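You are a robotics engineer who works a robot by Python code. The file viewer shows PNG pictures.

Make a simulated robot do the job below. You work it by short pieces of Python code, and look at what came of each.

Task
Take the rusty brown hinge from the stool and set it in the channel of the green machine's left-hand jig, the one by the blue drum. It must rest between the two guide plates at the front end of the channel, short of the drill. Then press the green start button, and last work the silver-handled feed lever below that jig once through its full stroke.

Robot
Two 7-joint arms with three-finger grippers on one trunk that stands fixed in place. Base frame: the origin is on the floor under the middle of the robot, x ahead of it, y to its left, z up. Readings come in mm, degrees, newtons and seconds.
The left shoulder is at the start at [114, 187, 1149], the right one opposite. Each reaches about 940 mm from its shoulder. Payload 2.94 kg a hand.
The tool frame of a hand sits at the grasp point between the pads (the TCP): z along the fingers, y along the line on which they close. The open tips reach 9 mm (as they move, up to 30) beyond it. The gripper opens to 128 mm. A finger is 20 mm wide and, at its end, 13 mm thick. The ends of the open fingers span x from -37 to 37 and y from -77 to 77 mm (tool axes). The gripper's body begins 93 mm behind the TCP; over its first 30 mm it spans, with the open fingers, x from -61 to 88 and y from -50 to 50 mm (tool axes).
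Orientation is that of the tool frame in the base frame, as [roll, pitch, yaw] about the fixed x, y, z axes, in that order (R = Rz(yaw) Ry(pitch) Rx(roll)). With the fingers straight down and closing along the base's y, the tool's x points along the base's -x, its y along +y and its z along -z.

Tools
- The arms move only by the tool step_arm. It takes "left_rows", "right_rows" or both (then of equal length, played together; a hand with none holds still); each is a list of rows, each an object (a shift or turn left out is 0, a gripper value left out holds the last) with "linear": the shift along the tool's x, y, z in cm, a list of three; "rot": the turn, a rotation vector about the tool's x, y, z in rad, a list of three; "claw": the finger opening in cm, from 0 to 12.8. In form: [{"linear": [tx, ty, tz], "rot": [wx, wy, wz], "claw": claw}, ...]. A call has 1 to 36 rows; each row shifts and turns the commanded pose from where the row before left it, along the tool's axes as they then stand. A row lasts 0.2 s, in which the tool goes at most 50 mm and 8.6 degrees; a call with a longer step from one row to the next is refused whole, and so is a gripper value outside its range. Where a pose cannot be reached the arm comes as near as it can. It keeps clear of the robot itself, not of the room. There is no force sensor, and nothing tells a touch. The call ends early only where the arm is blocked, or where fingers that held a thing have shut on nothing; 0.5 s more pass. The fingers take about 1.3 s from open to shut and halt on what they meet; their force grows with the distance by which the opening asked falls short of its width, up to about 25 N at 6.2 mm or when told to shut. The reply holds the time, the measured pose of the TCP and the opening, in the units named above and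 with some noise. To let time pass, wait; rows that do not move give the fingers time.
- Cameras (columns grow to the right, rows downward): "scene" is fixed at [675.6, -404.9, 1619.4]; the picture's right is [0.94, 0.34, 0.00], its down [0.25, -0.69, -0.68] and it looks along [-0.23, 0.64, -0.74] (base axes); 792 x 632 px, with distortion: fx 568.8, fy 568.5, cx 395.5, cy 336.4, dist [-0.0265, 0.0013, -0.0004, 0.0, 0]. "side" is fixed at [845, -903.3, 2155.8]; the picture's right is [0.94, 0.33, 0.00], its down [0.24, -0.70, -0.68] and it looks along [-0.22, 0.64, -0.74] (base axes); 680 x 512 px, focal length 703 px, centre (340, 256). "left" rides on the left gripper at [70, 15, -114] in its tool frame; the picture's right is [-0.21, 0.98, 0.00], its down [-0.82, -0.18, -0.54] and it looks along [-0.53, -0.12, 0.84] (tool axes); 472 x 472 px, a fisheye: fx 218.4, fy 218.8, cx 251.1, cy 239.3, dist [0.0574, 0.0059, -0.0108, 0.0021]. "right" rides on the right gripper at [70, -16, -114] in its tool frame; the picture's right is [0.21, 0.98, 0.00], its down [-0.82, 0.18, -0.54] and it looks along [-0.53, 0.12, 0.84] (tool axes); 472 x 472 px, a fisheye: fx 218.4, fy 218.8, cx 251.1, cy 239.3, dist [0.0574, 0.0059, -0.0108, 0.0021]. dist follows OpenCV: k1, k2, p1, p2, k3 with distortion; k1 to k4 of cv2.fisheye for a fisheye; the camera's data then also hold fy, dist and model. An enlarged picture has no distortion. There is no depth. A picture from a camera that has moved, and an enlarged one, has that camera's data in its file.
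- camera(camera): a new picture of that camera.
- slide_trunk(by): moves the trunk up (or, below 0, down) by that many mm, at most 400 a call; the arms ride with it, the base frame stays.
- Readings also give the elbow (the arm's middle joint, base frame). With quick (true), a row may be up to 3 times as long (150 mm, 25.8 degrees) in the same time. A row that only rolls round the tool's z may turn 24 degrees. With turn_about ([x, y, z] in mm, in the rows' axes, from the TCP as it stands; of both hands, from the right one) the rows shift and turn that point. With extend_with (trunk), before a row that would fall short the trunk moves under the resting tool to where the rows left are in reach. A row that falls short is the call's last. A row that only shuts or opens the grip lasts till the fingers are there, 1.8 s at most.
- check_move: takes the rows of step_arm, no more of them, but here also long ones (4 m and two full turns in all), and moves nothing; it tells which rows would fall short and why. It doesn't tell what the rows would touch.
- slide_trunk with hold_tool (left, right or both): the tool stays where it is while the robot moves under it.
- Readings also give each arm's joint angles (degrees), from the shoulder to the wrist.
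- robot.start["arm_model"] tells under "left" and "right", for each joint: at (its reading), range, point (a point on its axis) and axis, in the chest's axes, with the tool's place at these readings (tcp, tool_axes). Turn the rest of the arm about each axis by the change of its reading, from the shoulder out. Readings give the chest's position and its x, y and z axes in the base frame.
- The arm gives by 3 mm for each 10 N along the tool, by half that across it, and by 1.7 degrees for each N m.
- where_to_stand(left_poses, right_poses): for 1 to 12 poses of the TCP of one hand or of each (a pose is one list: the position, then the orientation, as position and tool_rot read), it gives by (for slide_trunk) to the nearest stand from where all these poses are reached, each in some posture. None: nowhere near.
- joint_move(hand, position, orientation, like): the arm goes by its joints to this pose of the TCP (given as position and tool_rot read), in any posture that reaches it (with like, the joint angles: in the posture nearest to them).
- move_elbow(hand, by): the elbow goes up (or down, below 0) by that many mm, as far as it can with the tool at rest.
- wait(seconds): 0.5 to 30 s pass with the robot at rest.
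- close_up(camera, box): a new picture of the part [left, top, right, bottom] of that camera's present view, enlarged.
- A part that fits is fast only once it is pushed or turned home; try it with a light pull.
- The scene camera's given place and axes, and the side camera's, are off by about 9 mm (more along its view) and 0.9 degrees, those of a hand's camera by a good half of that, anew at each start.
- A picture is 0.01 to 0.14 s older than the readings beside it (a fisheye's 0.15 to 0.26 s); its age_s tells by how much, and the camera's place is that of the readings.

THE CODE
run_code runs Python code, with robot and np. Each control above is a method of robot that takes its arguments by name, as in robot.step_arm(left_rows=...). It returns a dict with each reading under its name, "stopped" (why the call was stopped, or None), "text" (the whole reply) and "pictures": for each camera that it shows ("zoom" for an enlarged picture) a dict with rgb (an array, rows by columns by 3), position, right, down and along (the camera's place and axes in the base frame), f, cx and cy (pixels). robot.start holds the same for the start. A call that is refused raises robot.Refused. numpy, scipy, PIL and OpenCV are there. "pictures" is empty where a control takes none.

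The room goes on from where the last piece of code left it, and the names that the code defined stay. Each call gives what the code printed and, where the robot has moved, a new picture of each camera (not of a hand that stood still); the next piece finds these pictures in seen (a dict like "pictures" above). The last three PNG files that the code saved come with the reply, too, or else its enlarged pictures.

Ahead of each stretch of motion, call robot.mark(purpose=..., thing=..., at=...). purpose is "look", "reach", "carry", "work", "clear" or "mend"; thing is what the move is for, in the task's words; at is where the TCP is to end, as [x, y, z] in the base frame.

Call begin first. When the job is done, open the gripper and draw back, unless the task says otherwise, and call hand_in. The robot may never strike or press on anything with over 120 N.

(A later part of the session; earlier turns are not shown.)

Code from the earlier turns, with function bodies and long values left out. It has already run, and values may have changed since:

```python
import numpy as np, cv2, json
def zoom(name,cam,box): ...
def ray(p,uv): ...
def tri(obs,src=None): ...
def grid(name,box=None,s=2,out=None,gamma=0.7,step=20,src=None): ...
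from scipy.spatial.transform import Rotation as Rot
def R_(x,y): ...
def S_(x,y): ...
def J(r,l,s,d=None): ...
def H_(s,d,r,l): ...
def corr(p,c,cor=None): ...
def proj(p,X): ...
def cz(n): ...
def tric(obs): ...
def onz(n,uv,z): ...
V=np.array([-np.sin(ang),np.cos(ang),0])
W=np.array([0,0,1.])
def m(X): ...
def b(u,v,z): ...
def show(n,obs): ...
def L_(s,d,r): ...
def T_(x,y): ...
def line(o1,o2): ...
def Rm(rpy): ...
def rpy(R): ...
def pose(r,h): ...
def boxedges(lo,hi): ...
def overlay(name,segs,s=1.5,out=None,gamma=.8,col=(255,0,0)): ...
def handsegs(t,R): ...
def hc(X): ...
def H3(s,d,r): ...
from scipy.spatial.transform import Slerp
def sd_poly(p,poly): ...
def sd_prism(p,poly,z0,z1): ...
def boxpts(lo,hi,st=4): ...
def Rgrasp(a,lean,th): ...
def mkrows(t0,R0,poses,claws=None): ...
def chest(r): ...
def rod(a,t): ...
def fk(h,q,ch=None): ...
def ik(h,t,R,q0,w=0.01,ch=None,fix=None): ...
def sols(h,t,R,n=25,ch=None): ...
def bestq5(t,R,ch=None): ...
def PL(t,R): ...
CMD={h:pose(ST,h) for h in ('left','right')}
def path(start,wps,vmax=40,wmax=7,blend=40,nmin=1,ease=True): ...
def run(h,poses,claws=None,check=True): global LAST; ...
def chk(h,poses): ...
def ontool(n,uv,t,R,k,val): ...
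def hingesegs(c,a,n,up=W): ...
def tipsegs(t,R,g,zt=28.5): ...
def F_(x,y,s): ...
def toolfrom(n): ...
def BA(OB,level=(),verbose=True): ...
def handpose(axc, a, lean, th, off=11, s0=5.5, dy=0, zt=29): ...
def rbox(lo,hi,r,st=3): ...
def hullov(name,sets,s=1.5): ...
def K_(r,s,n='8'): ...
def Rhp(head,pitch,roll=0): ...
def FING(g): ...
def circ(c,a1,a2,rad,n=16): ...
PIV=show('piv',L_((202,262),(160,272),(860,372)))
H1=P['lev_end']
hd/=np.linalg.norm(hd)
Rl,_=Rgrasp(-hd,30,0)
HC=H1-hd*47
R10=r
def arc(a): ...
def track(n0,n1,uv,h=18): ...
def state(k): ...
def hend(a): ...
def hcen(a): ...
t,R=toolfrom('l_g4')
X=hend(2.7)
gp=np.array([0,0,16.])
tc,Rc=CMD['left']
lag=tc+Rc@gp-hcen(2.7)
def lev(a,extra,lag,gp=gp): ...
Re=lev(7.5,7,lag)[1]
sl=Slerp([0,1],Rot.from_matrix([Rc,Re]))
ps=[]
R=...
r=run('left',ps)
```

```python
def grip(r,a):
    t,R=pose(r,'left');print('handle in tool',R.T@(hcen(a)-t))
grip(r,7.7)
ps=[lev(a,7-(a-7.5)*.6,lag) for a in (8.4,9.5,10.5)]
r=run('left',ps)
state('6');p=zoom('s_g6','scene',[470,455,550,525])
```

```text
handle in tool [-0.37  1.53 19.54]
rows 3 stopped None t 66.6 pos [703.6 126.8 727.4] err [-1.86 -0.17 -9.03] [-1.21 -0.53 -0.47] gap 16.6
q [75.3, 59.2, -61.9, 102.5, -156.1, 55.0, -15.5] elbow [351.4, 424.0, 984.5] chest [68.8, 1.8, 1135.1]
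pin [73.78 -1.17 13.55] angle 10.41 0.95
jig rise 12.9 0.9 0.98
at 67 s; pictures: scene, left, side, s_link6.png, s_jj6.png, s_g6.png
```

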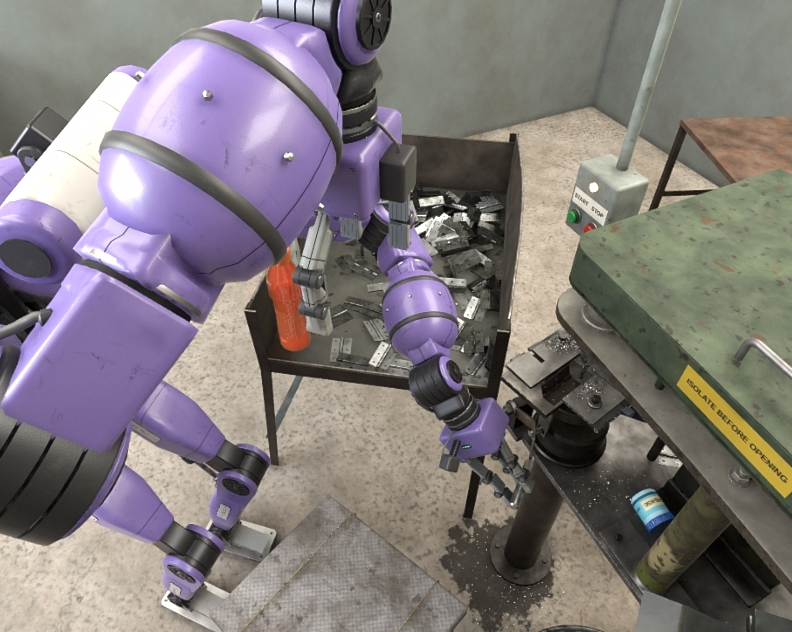

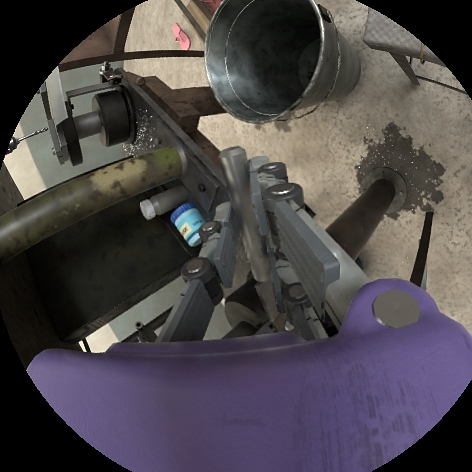

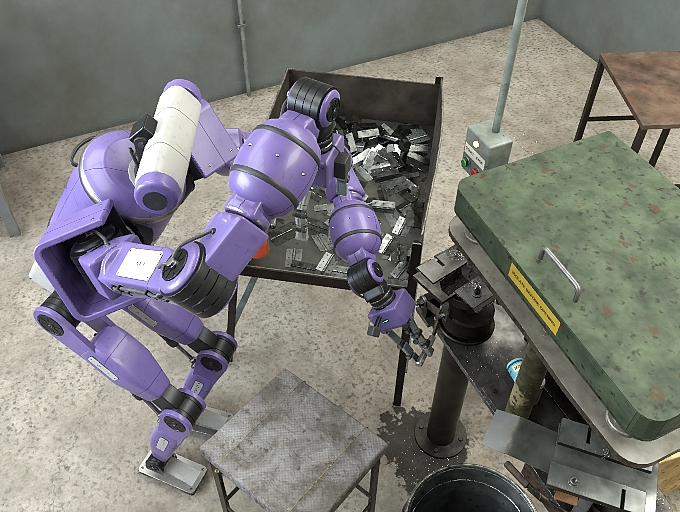

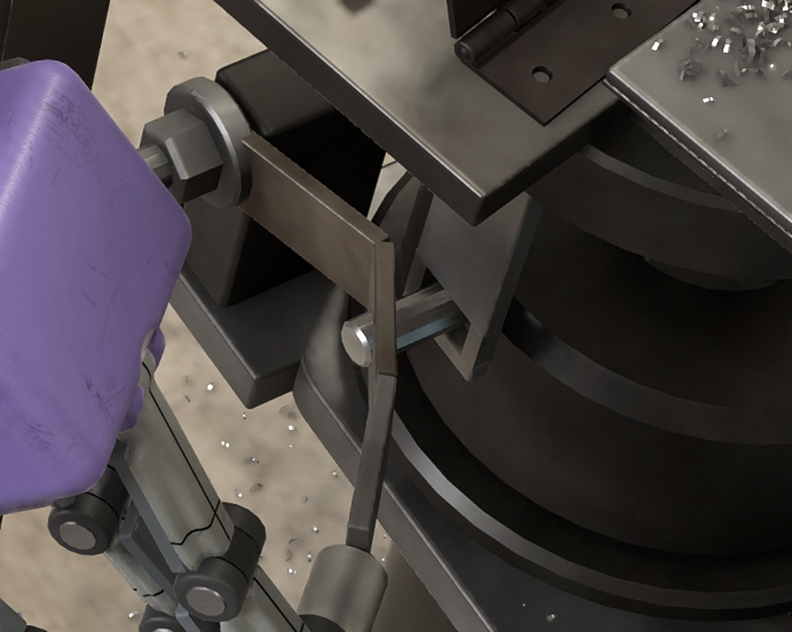

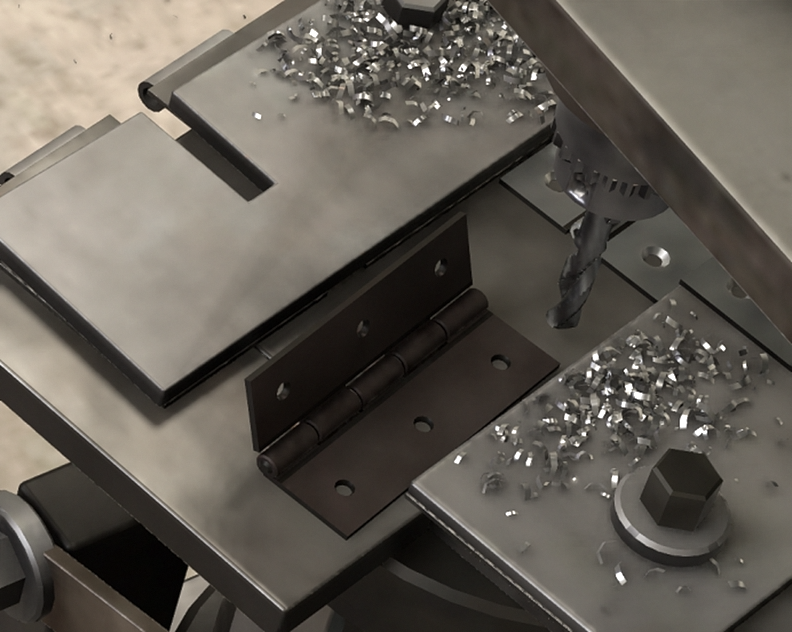

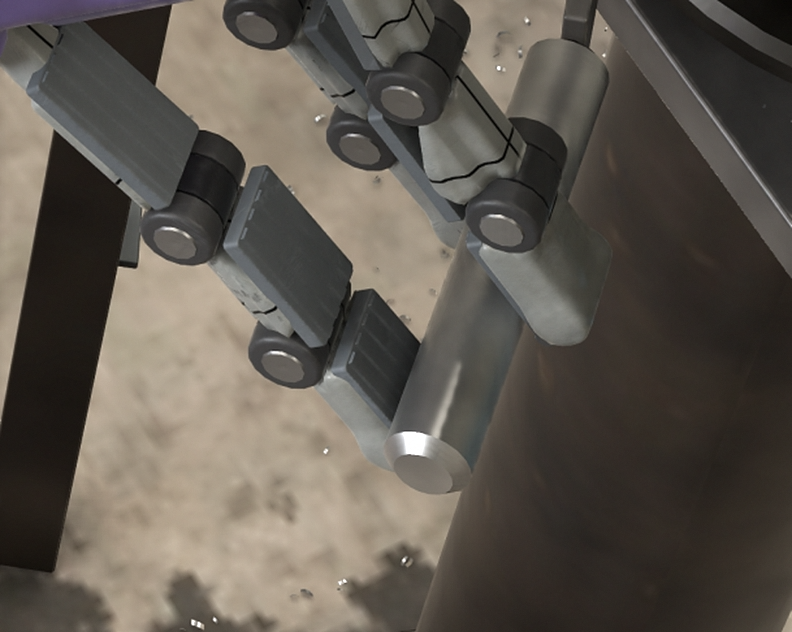

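```python
grip(r,10.3)
ps=[lev(a,7-(a-7.5)*.6,lag) for a in (11.5,12.5)]
r=run('left',ps)
state('7');p=zoom('s_g7','scene',[470,455,550,525])
```

```text
handle in tool [-0.29  3.6  19.36]
rows 2 stopped None t 70.3 pos [701.8 128.1 731.6] err [-2.7   0.36 -9.7 ] [-1.37 -0.6  -0.49] gap 16.6
q [75.1, 59.9, -61.5, 103.3, -156.2, 54.5, -14.8] elbow [353.6, 427.6, 982.8] chest [68.8, 1.8, 1134.7]
pin [73.65 -1.17 15.58] angle 11.95 0.94
jig rise 14.9 0.1 0.98
at 71 s; pictures: scene, left, side, s_link7.png, s_jj7.png, s_g7.png
```

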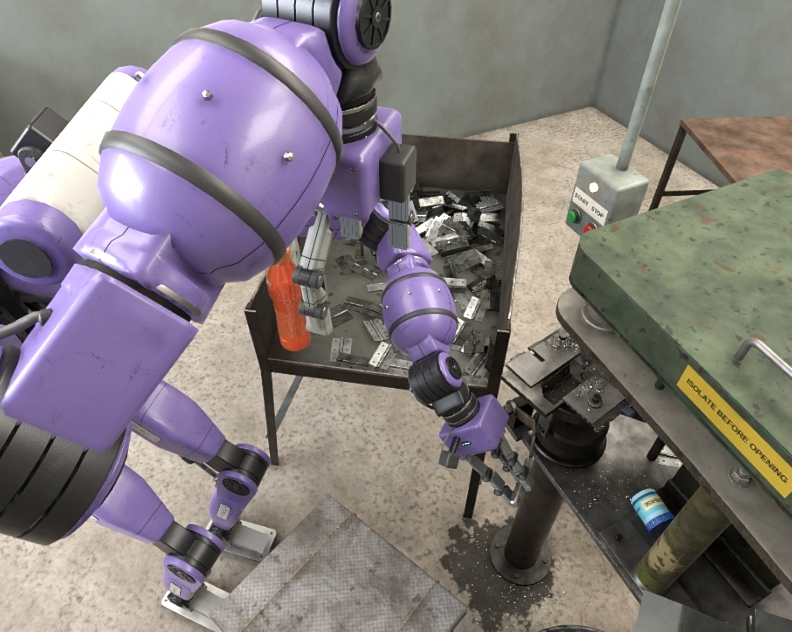

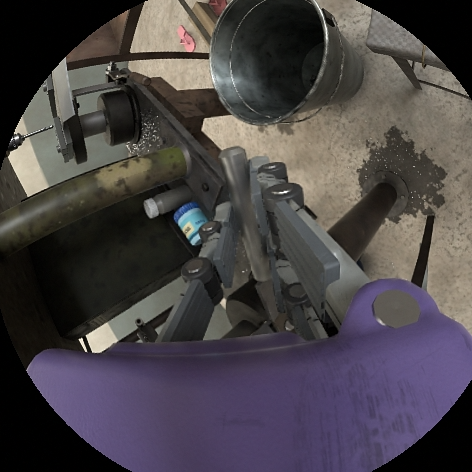

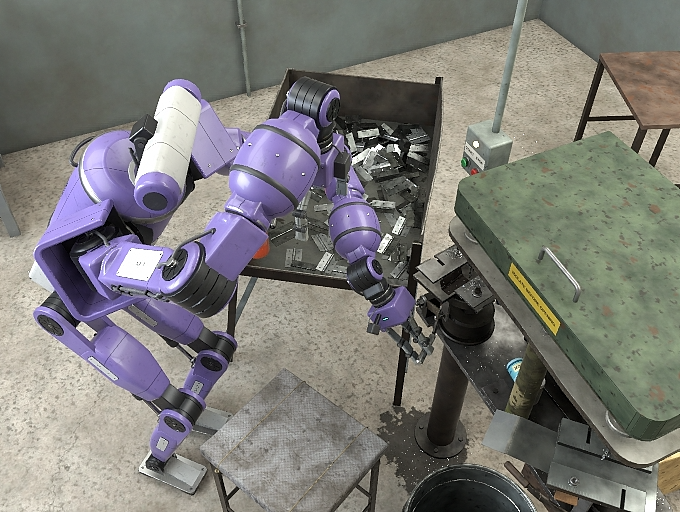

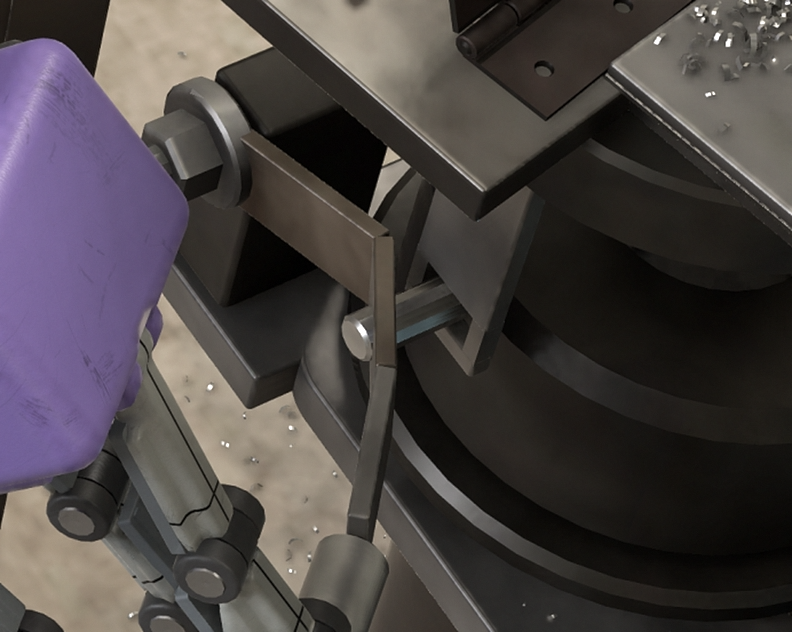

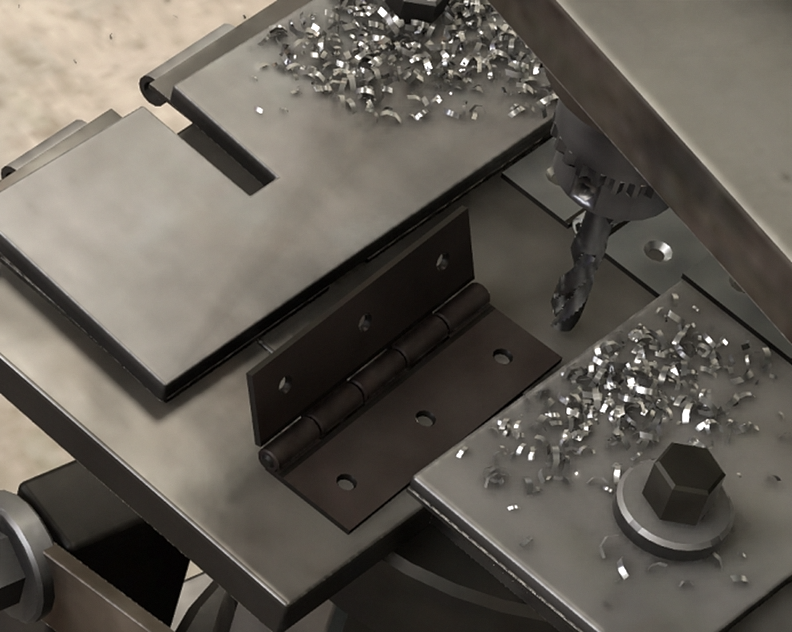

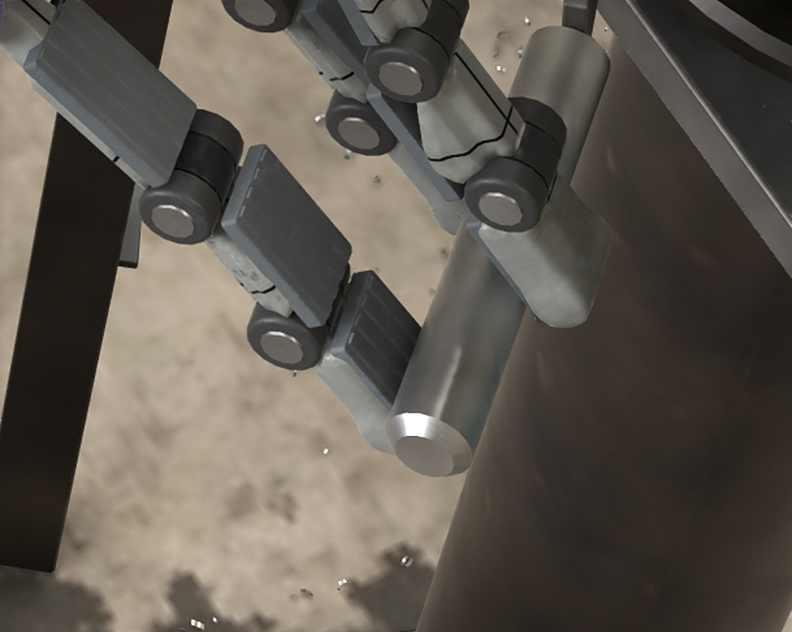

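```python
grip(r,11.85)
lag2=lag+np.array([.8,0,0])
ps=[lev(a,7-(a-7.5)*.6,lag2) for a in (13.3,14)]
r=run('left',ps)
state('8');p=zoom('s_g8','scene',[470,455,550,525])
```

```text
handle in tool [ 0.19  3.11 20.46]
rows 2 stopped None t 73.7 pos [701.2 129.  732.2] err [ -3.29   0.61 -12.73] [-1.82 -0.57 -0.17] gap 16.6
q [74.9, 60.4, -61.3, 103.7, -155.7, 53.6, -15.0] elbow [346.6, 430.1, 985.5] chest [69.0, 1.8, 1134.6]
pin [73.57 -1.17 15.93] angle 12.21 0.94
jig rise 15.2 0.5 0.97
at 75 s; pictures: scene, side, s_link8.png, s_jj8.png, s_g8.png
```

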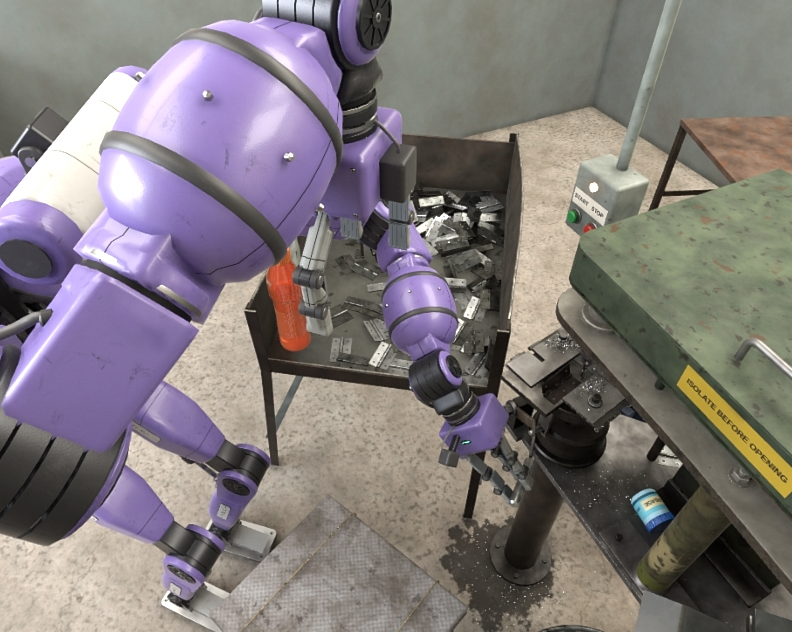

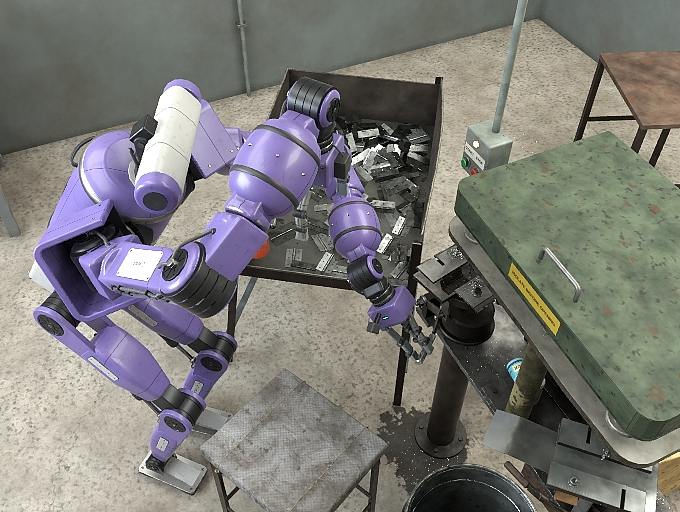

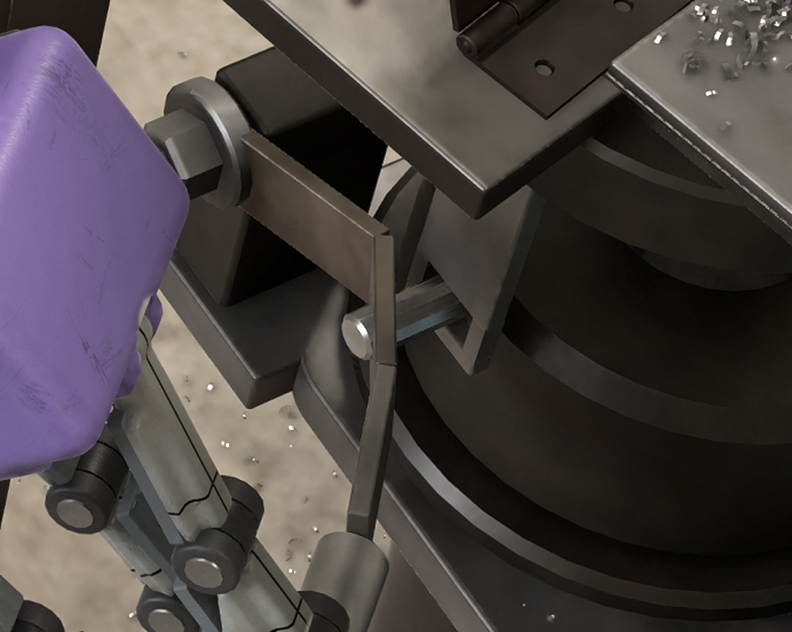

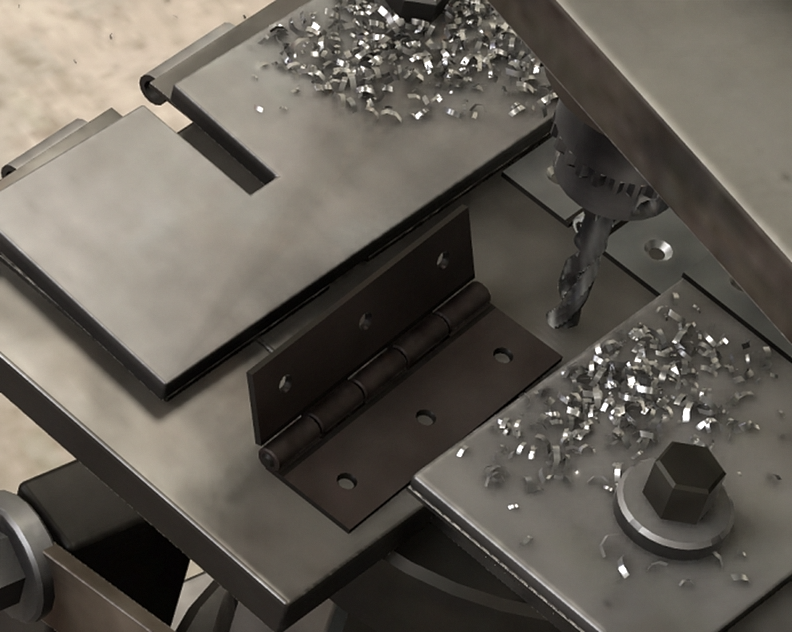

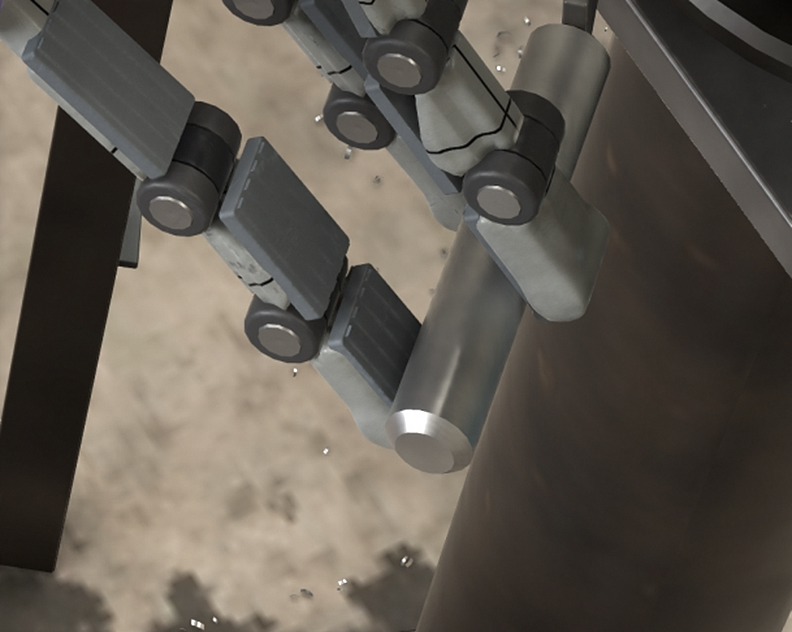

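```python
grip(r,12.1)
end=lev(0,9,np.zeros(3),np.array([0,0,21.]))
wp=[lev(a,9-5.9*a/14,lag2) for a in (10,6,2)]+[end]
ps=path(CMD['left'],wp,vmax=5,wmax=2,blend=4)
robot.mark(purpose='work',thing='silver-handled feed lever',at=end[0].tolist())
r=run('left',ps)
state('9');grip(r,0);p=zoom('s_g9','scene',[470,460,550,530])
```

```text
handle in tool [ 0.74  2.73 20.89]
rows 12 stopped None t 77.3 pos [704.  124.9 702.4] err [1.04 0.27 1.38] [-0.3  -0.41  0.45] gap 16.6
q [78.7, 55.8, -65.8, 97.8, -153.0, 58.8, -19.5] elbow [367.7, 403.1, 977.8] chest [67.0, 0.4, 1134.5]
pin [74.82 -1.17  0.21] angle 0.16 0.97
jig rise 0.1 0.2 1.0
handle in tool [ 0.52  1.54 21.44]
at 78 s; pictures: scene, left, side, s_link9.png, s_jj9.png, s_g9.png
```

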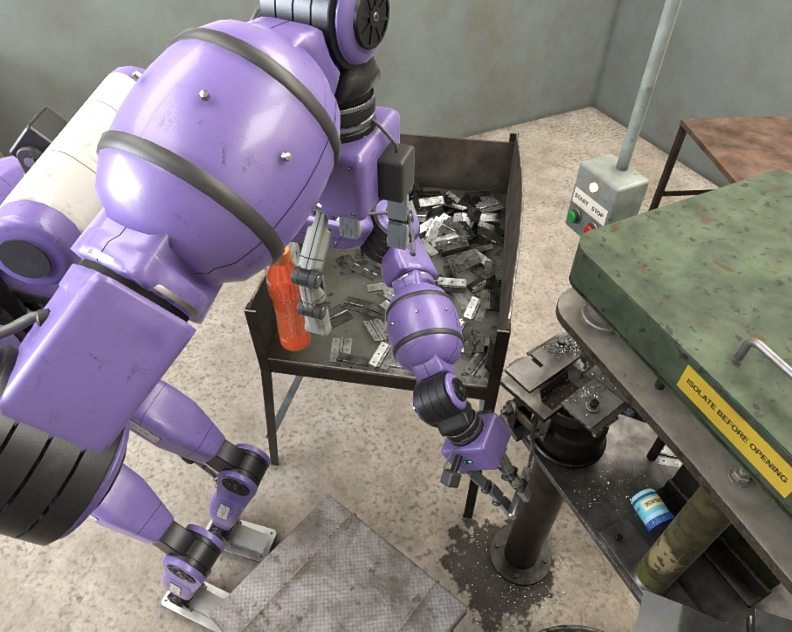

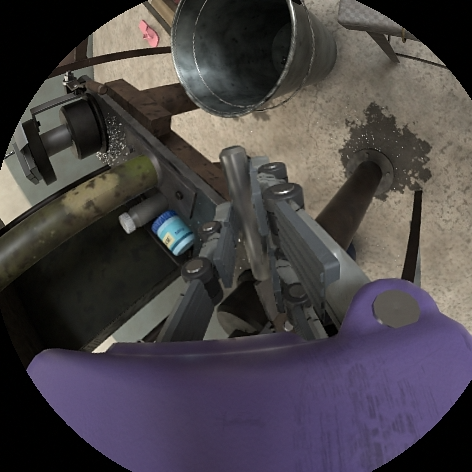

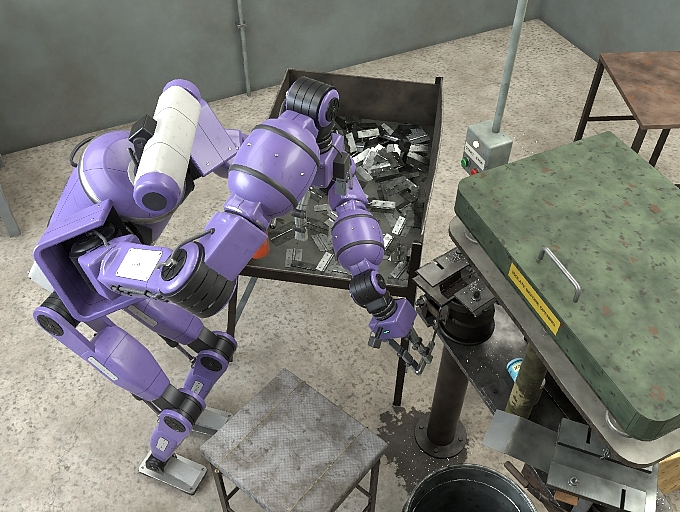

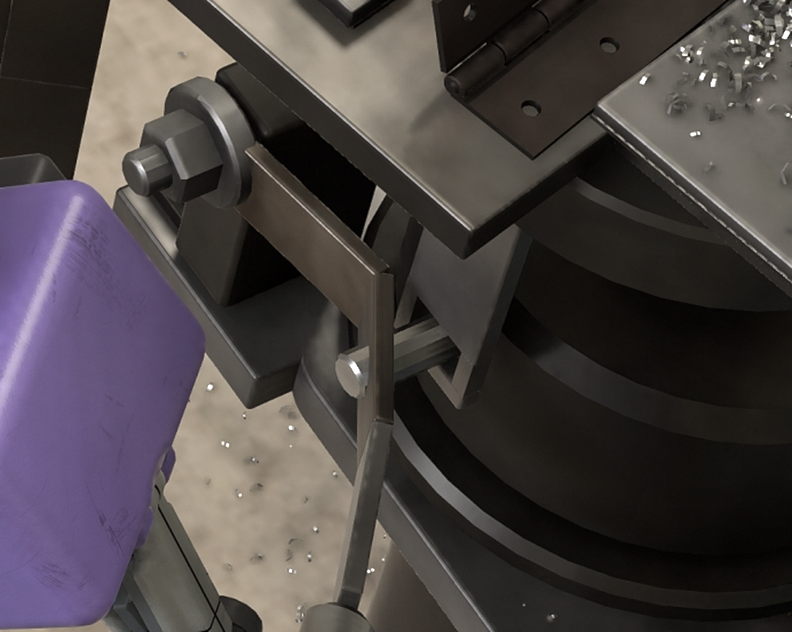

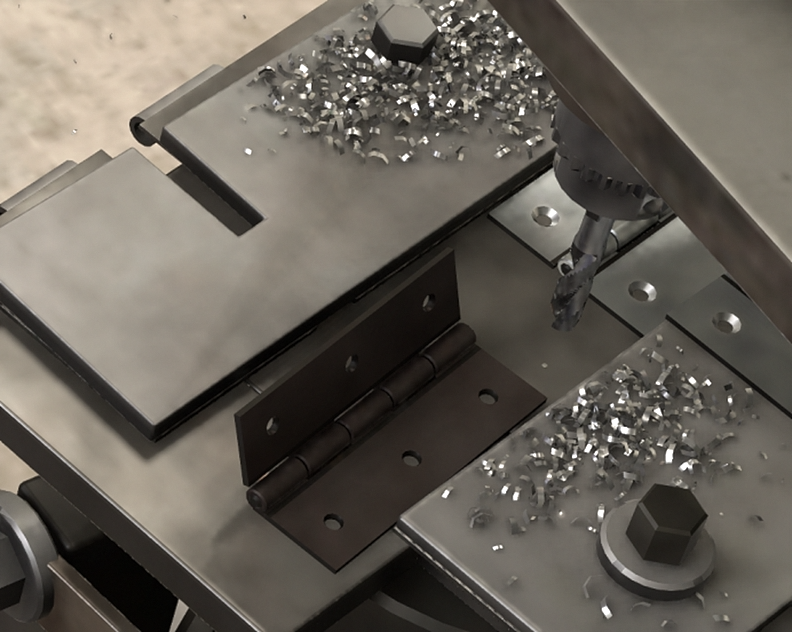

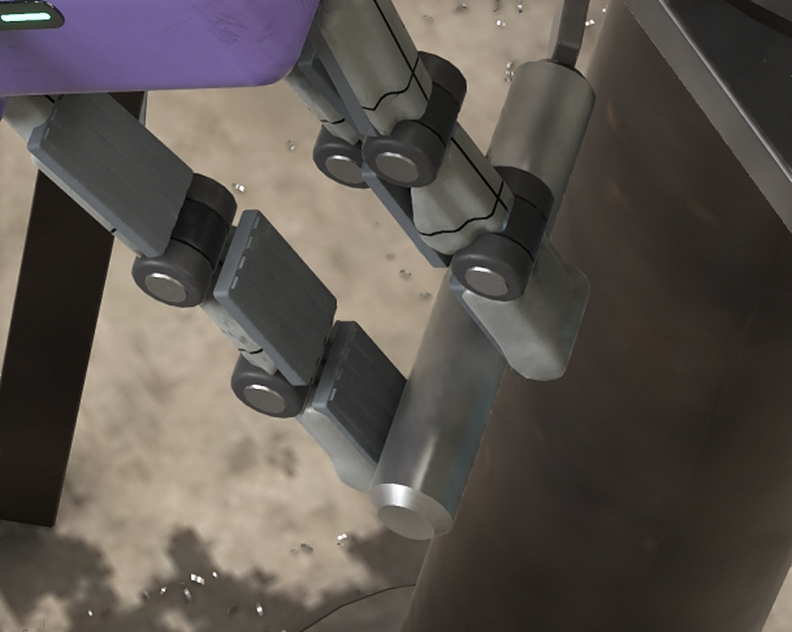

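```python
tc,Rc=CMD['left'];z=Rc[:,2]
fin=tc-z*70+np.array([-80,-15,60.])
robot.mark(purpose='clear',thing='silver-handled feed lever',at=fin.tolist())
ps=path(CMD['left'],[(tc-z*70,Rc),(fin,Rl)],vmax=25,blend=30)
cl=[40]+[None]*len(ps);cl[3]=100
r=run('left',[(tc,Rc)]+ps,cl)
state('10')
p=zoom('r_j12','right',[295,210,350,265]);p=zoom('s_end','scene',[470,140,700,540]);p=zoom('s_j12','scene',[535,355,595,410])
print(track('s_j9','s_jj10',(411,458),40))
```

```text
rows 10 stopped None t 81.1 pos [579.4 111.  815.7] err [ 0.34 -2.25  0.28] [ 0.4  -0.14 -0.04] gap 100.1
q [82.9, 66.1, -60.5, 126.4, -136.9, 80.6, -13.7] elbow [361.3, 442.8, 1037.3] chest [67.6, 0.2, 1135.3]
pin [74.82 -1.17  0.21] angle 0.16 0.98
jig rise 0.1 0.2 1.0
(array([411, 458]), 0.9920012950897217)
at 82 s; pictures: scene, left, side, r_j12.png, s_end.png, s_j12.png
```

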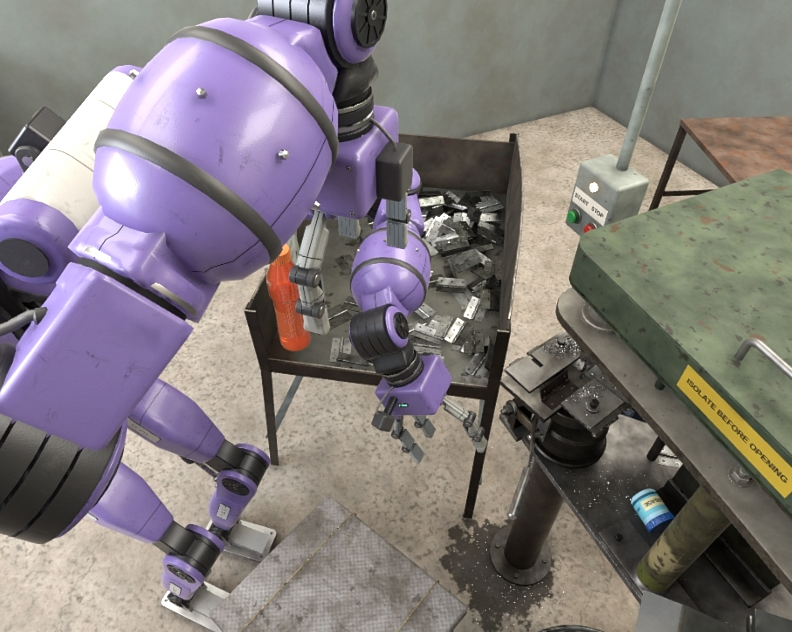

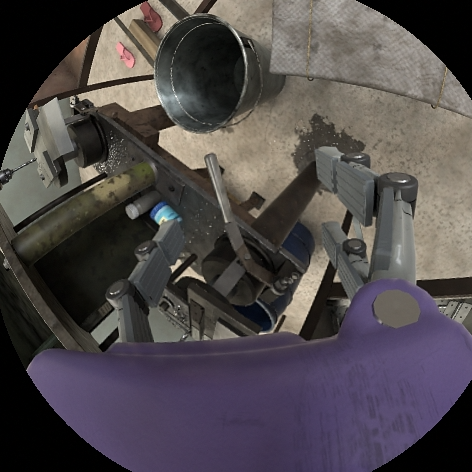

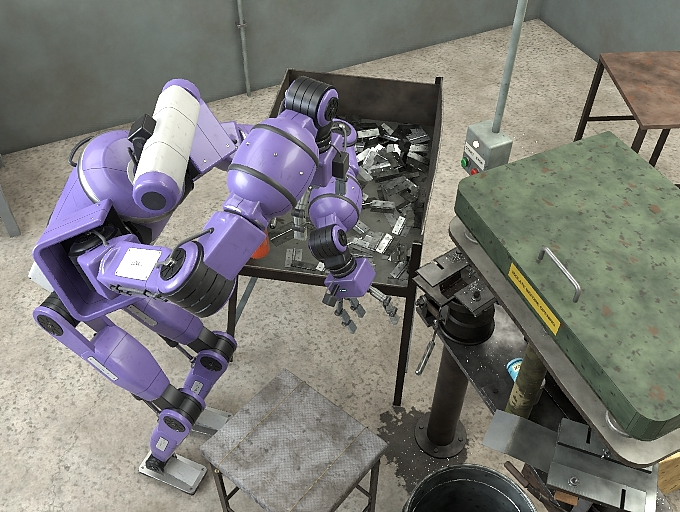

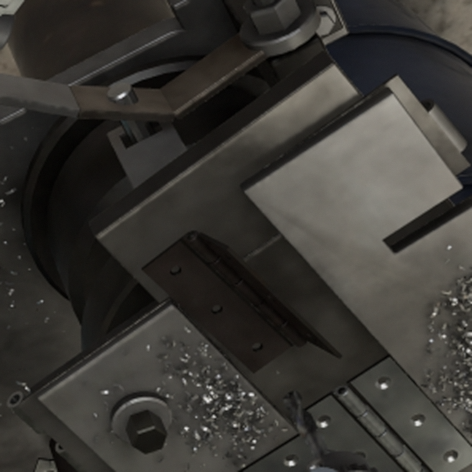

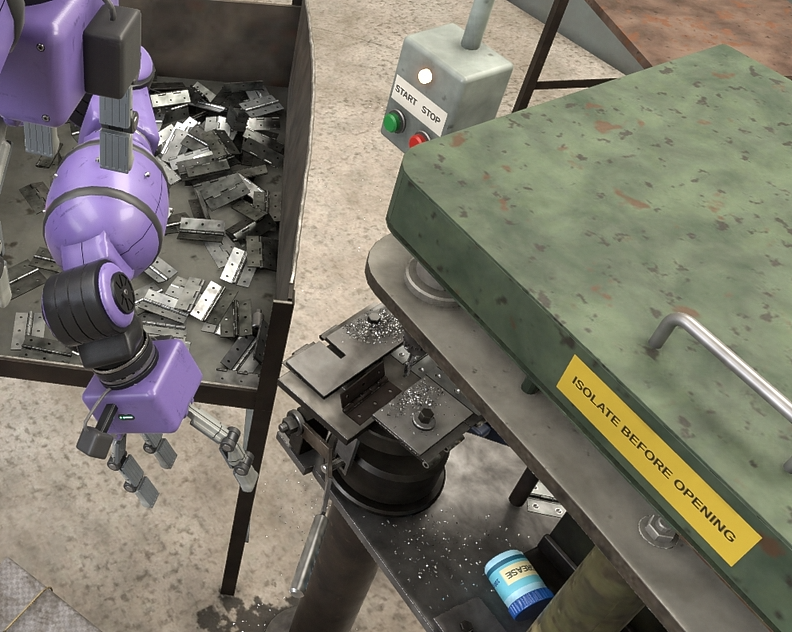

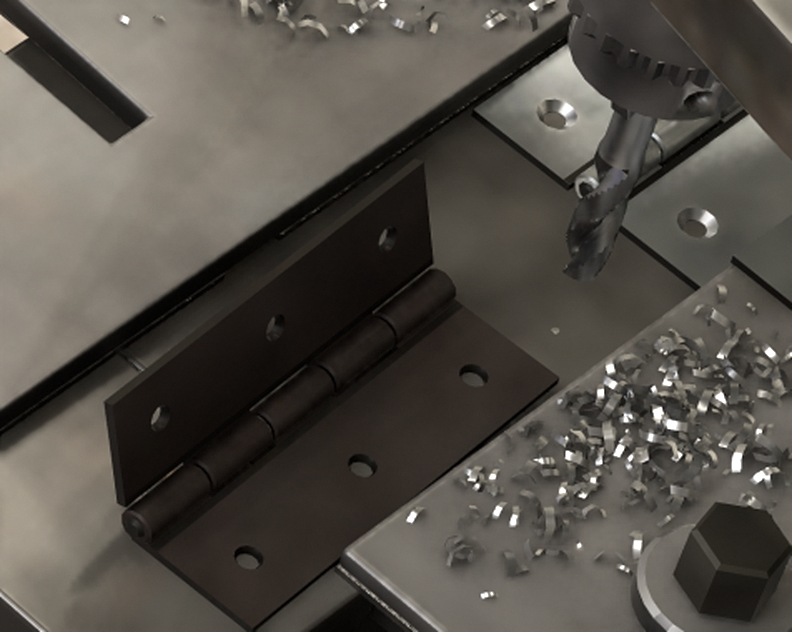

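Request:
hand_in()

```text
Handed in.
```

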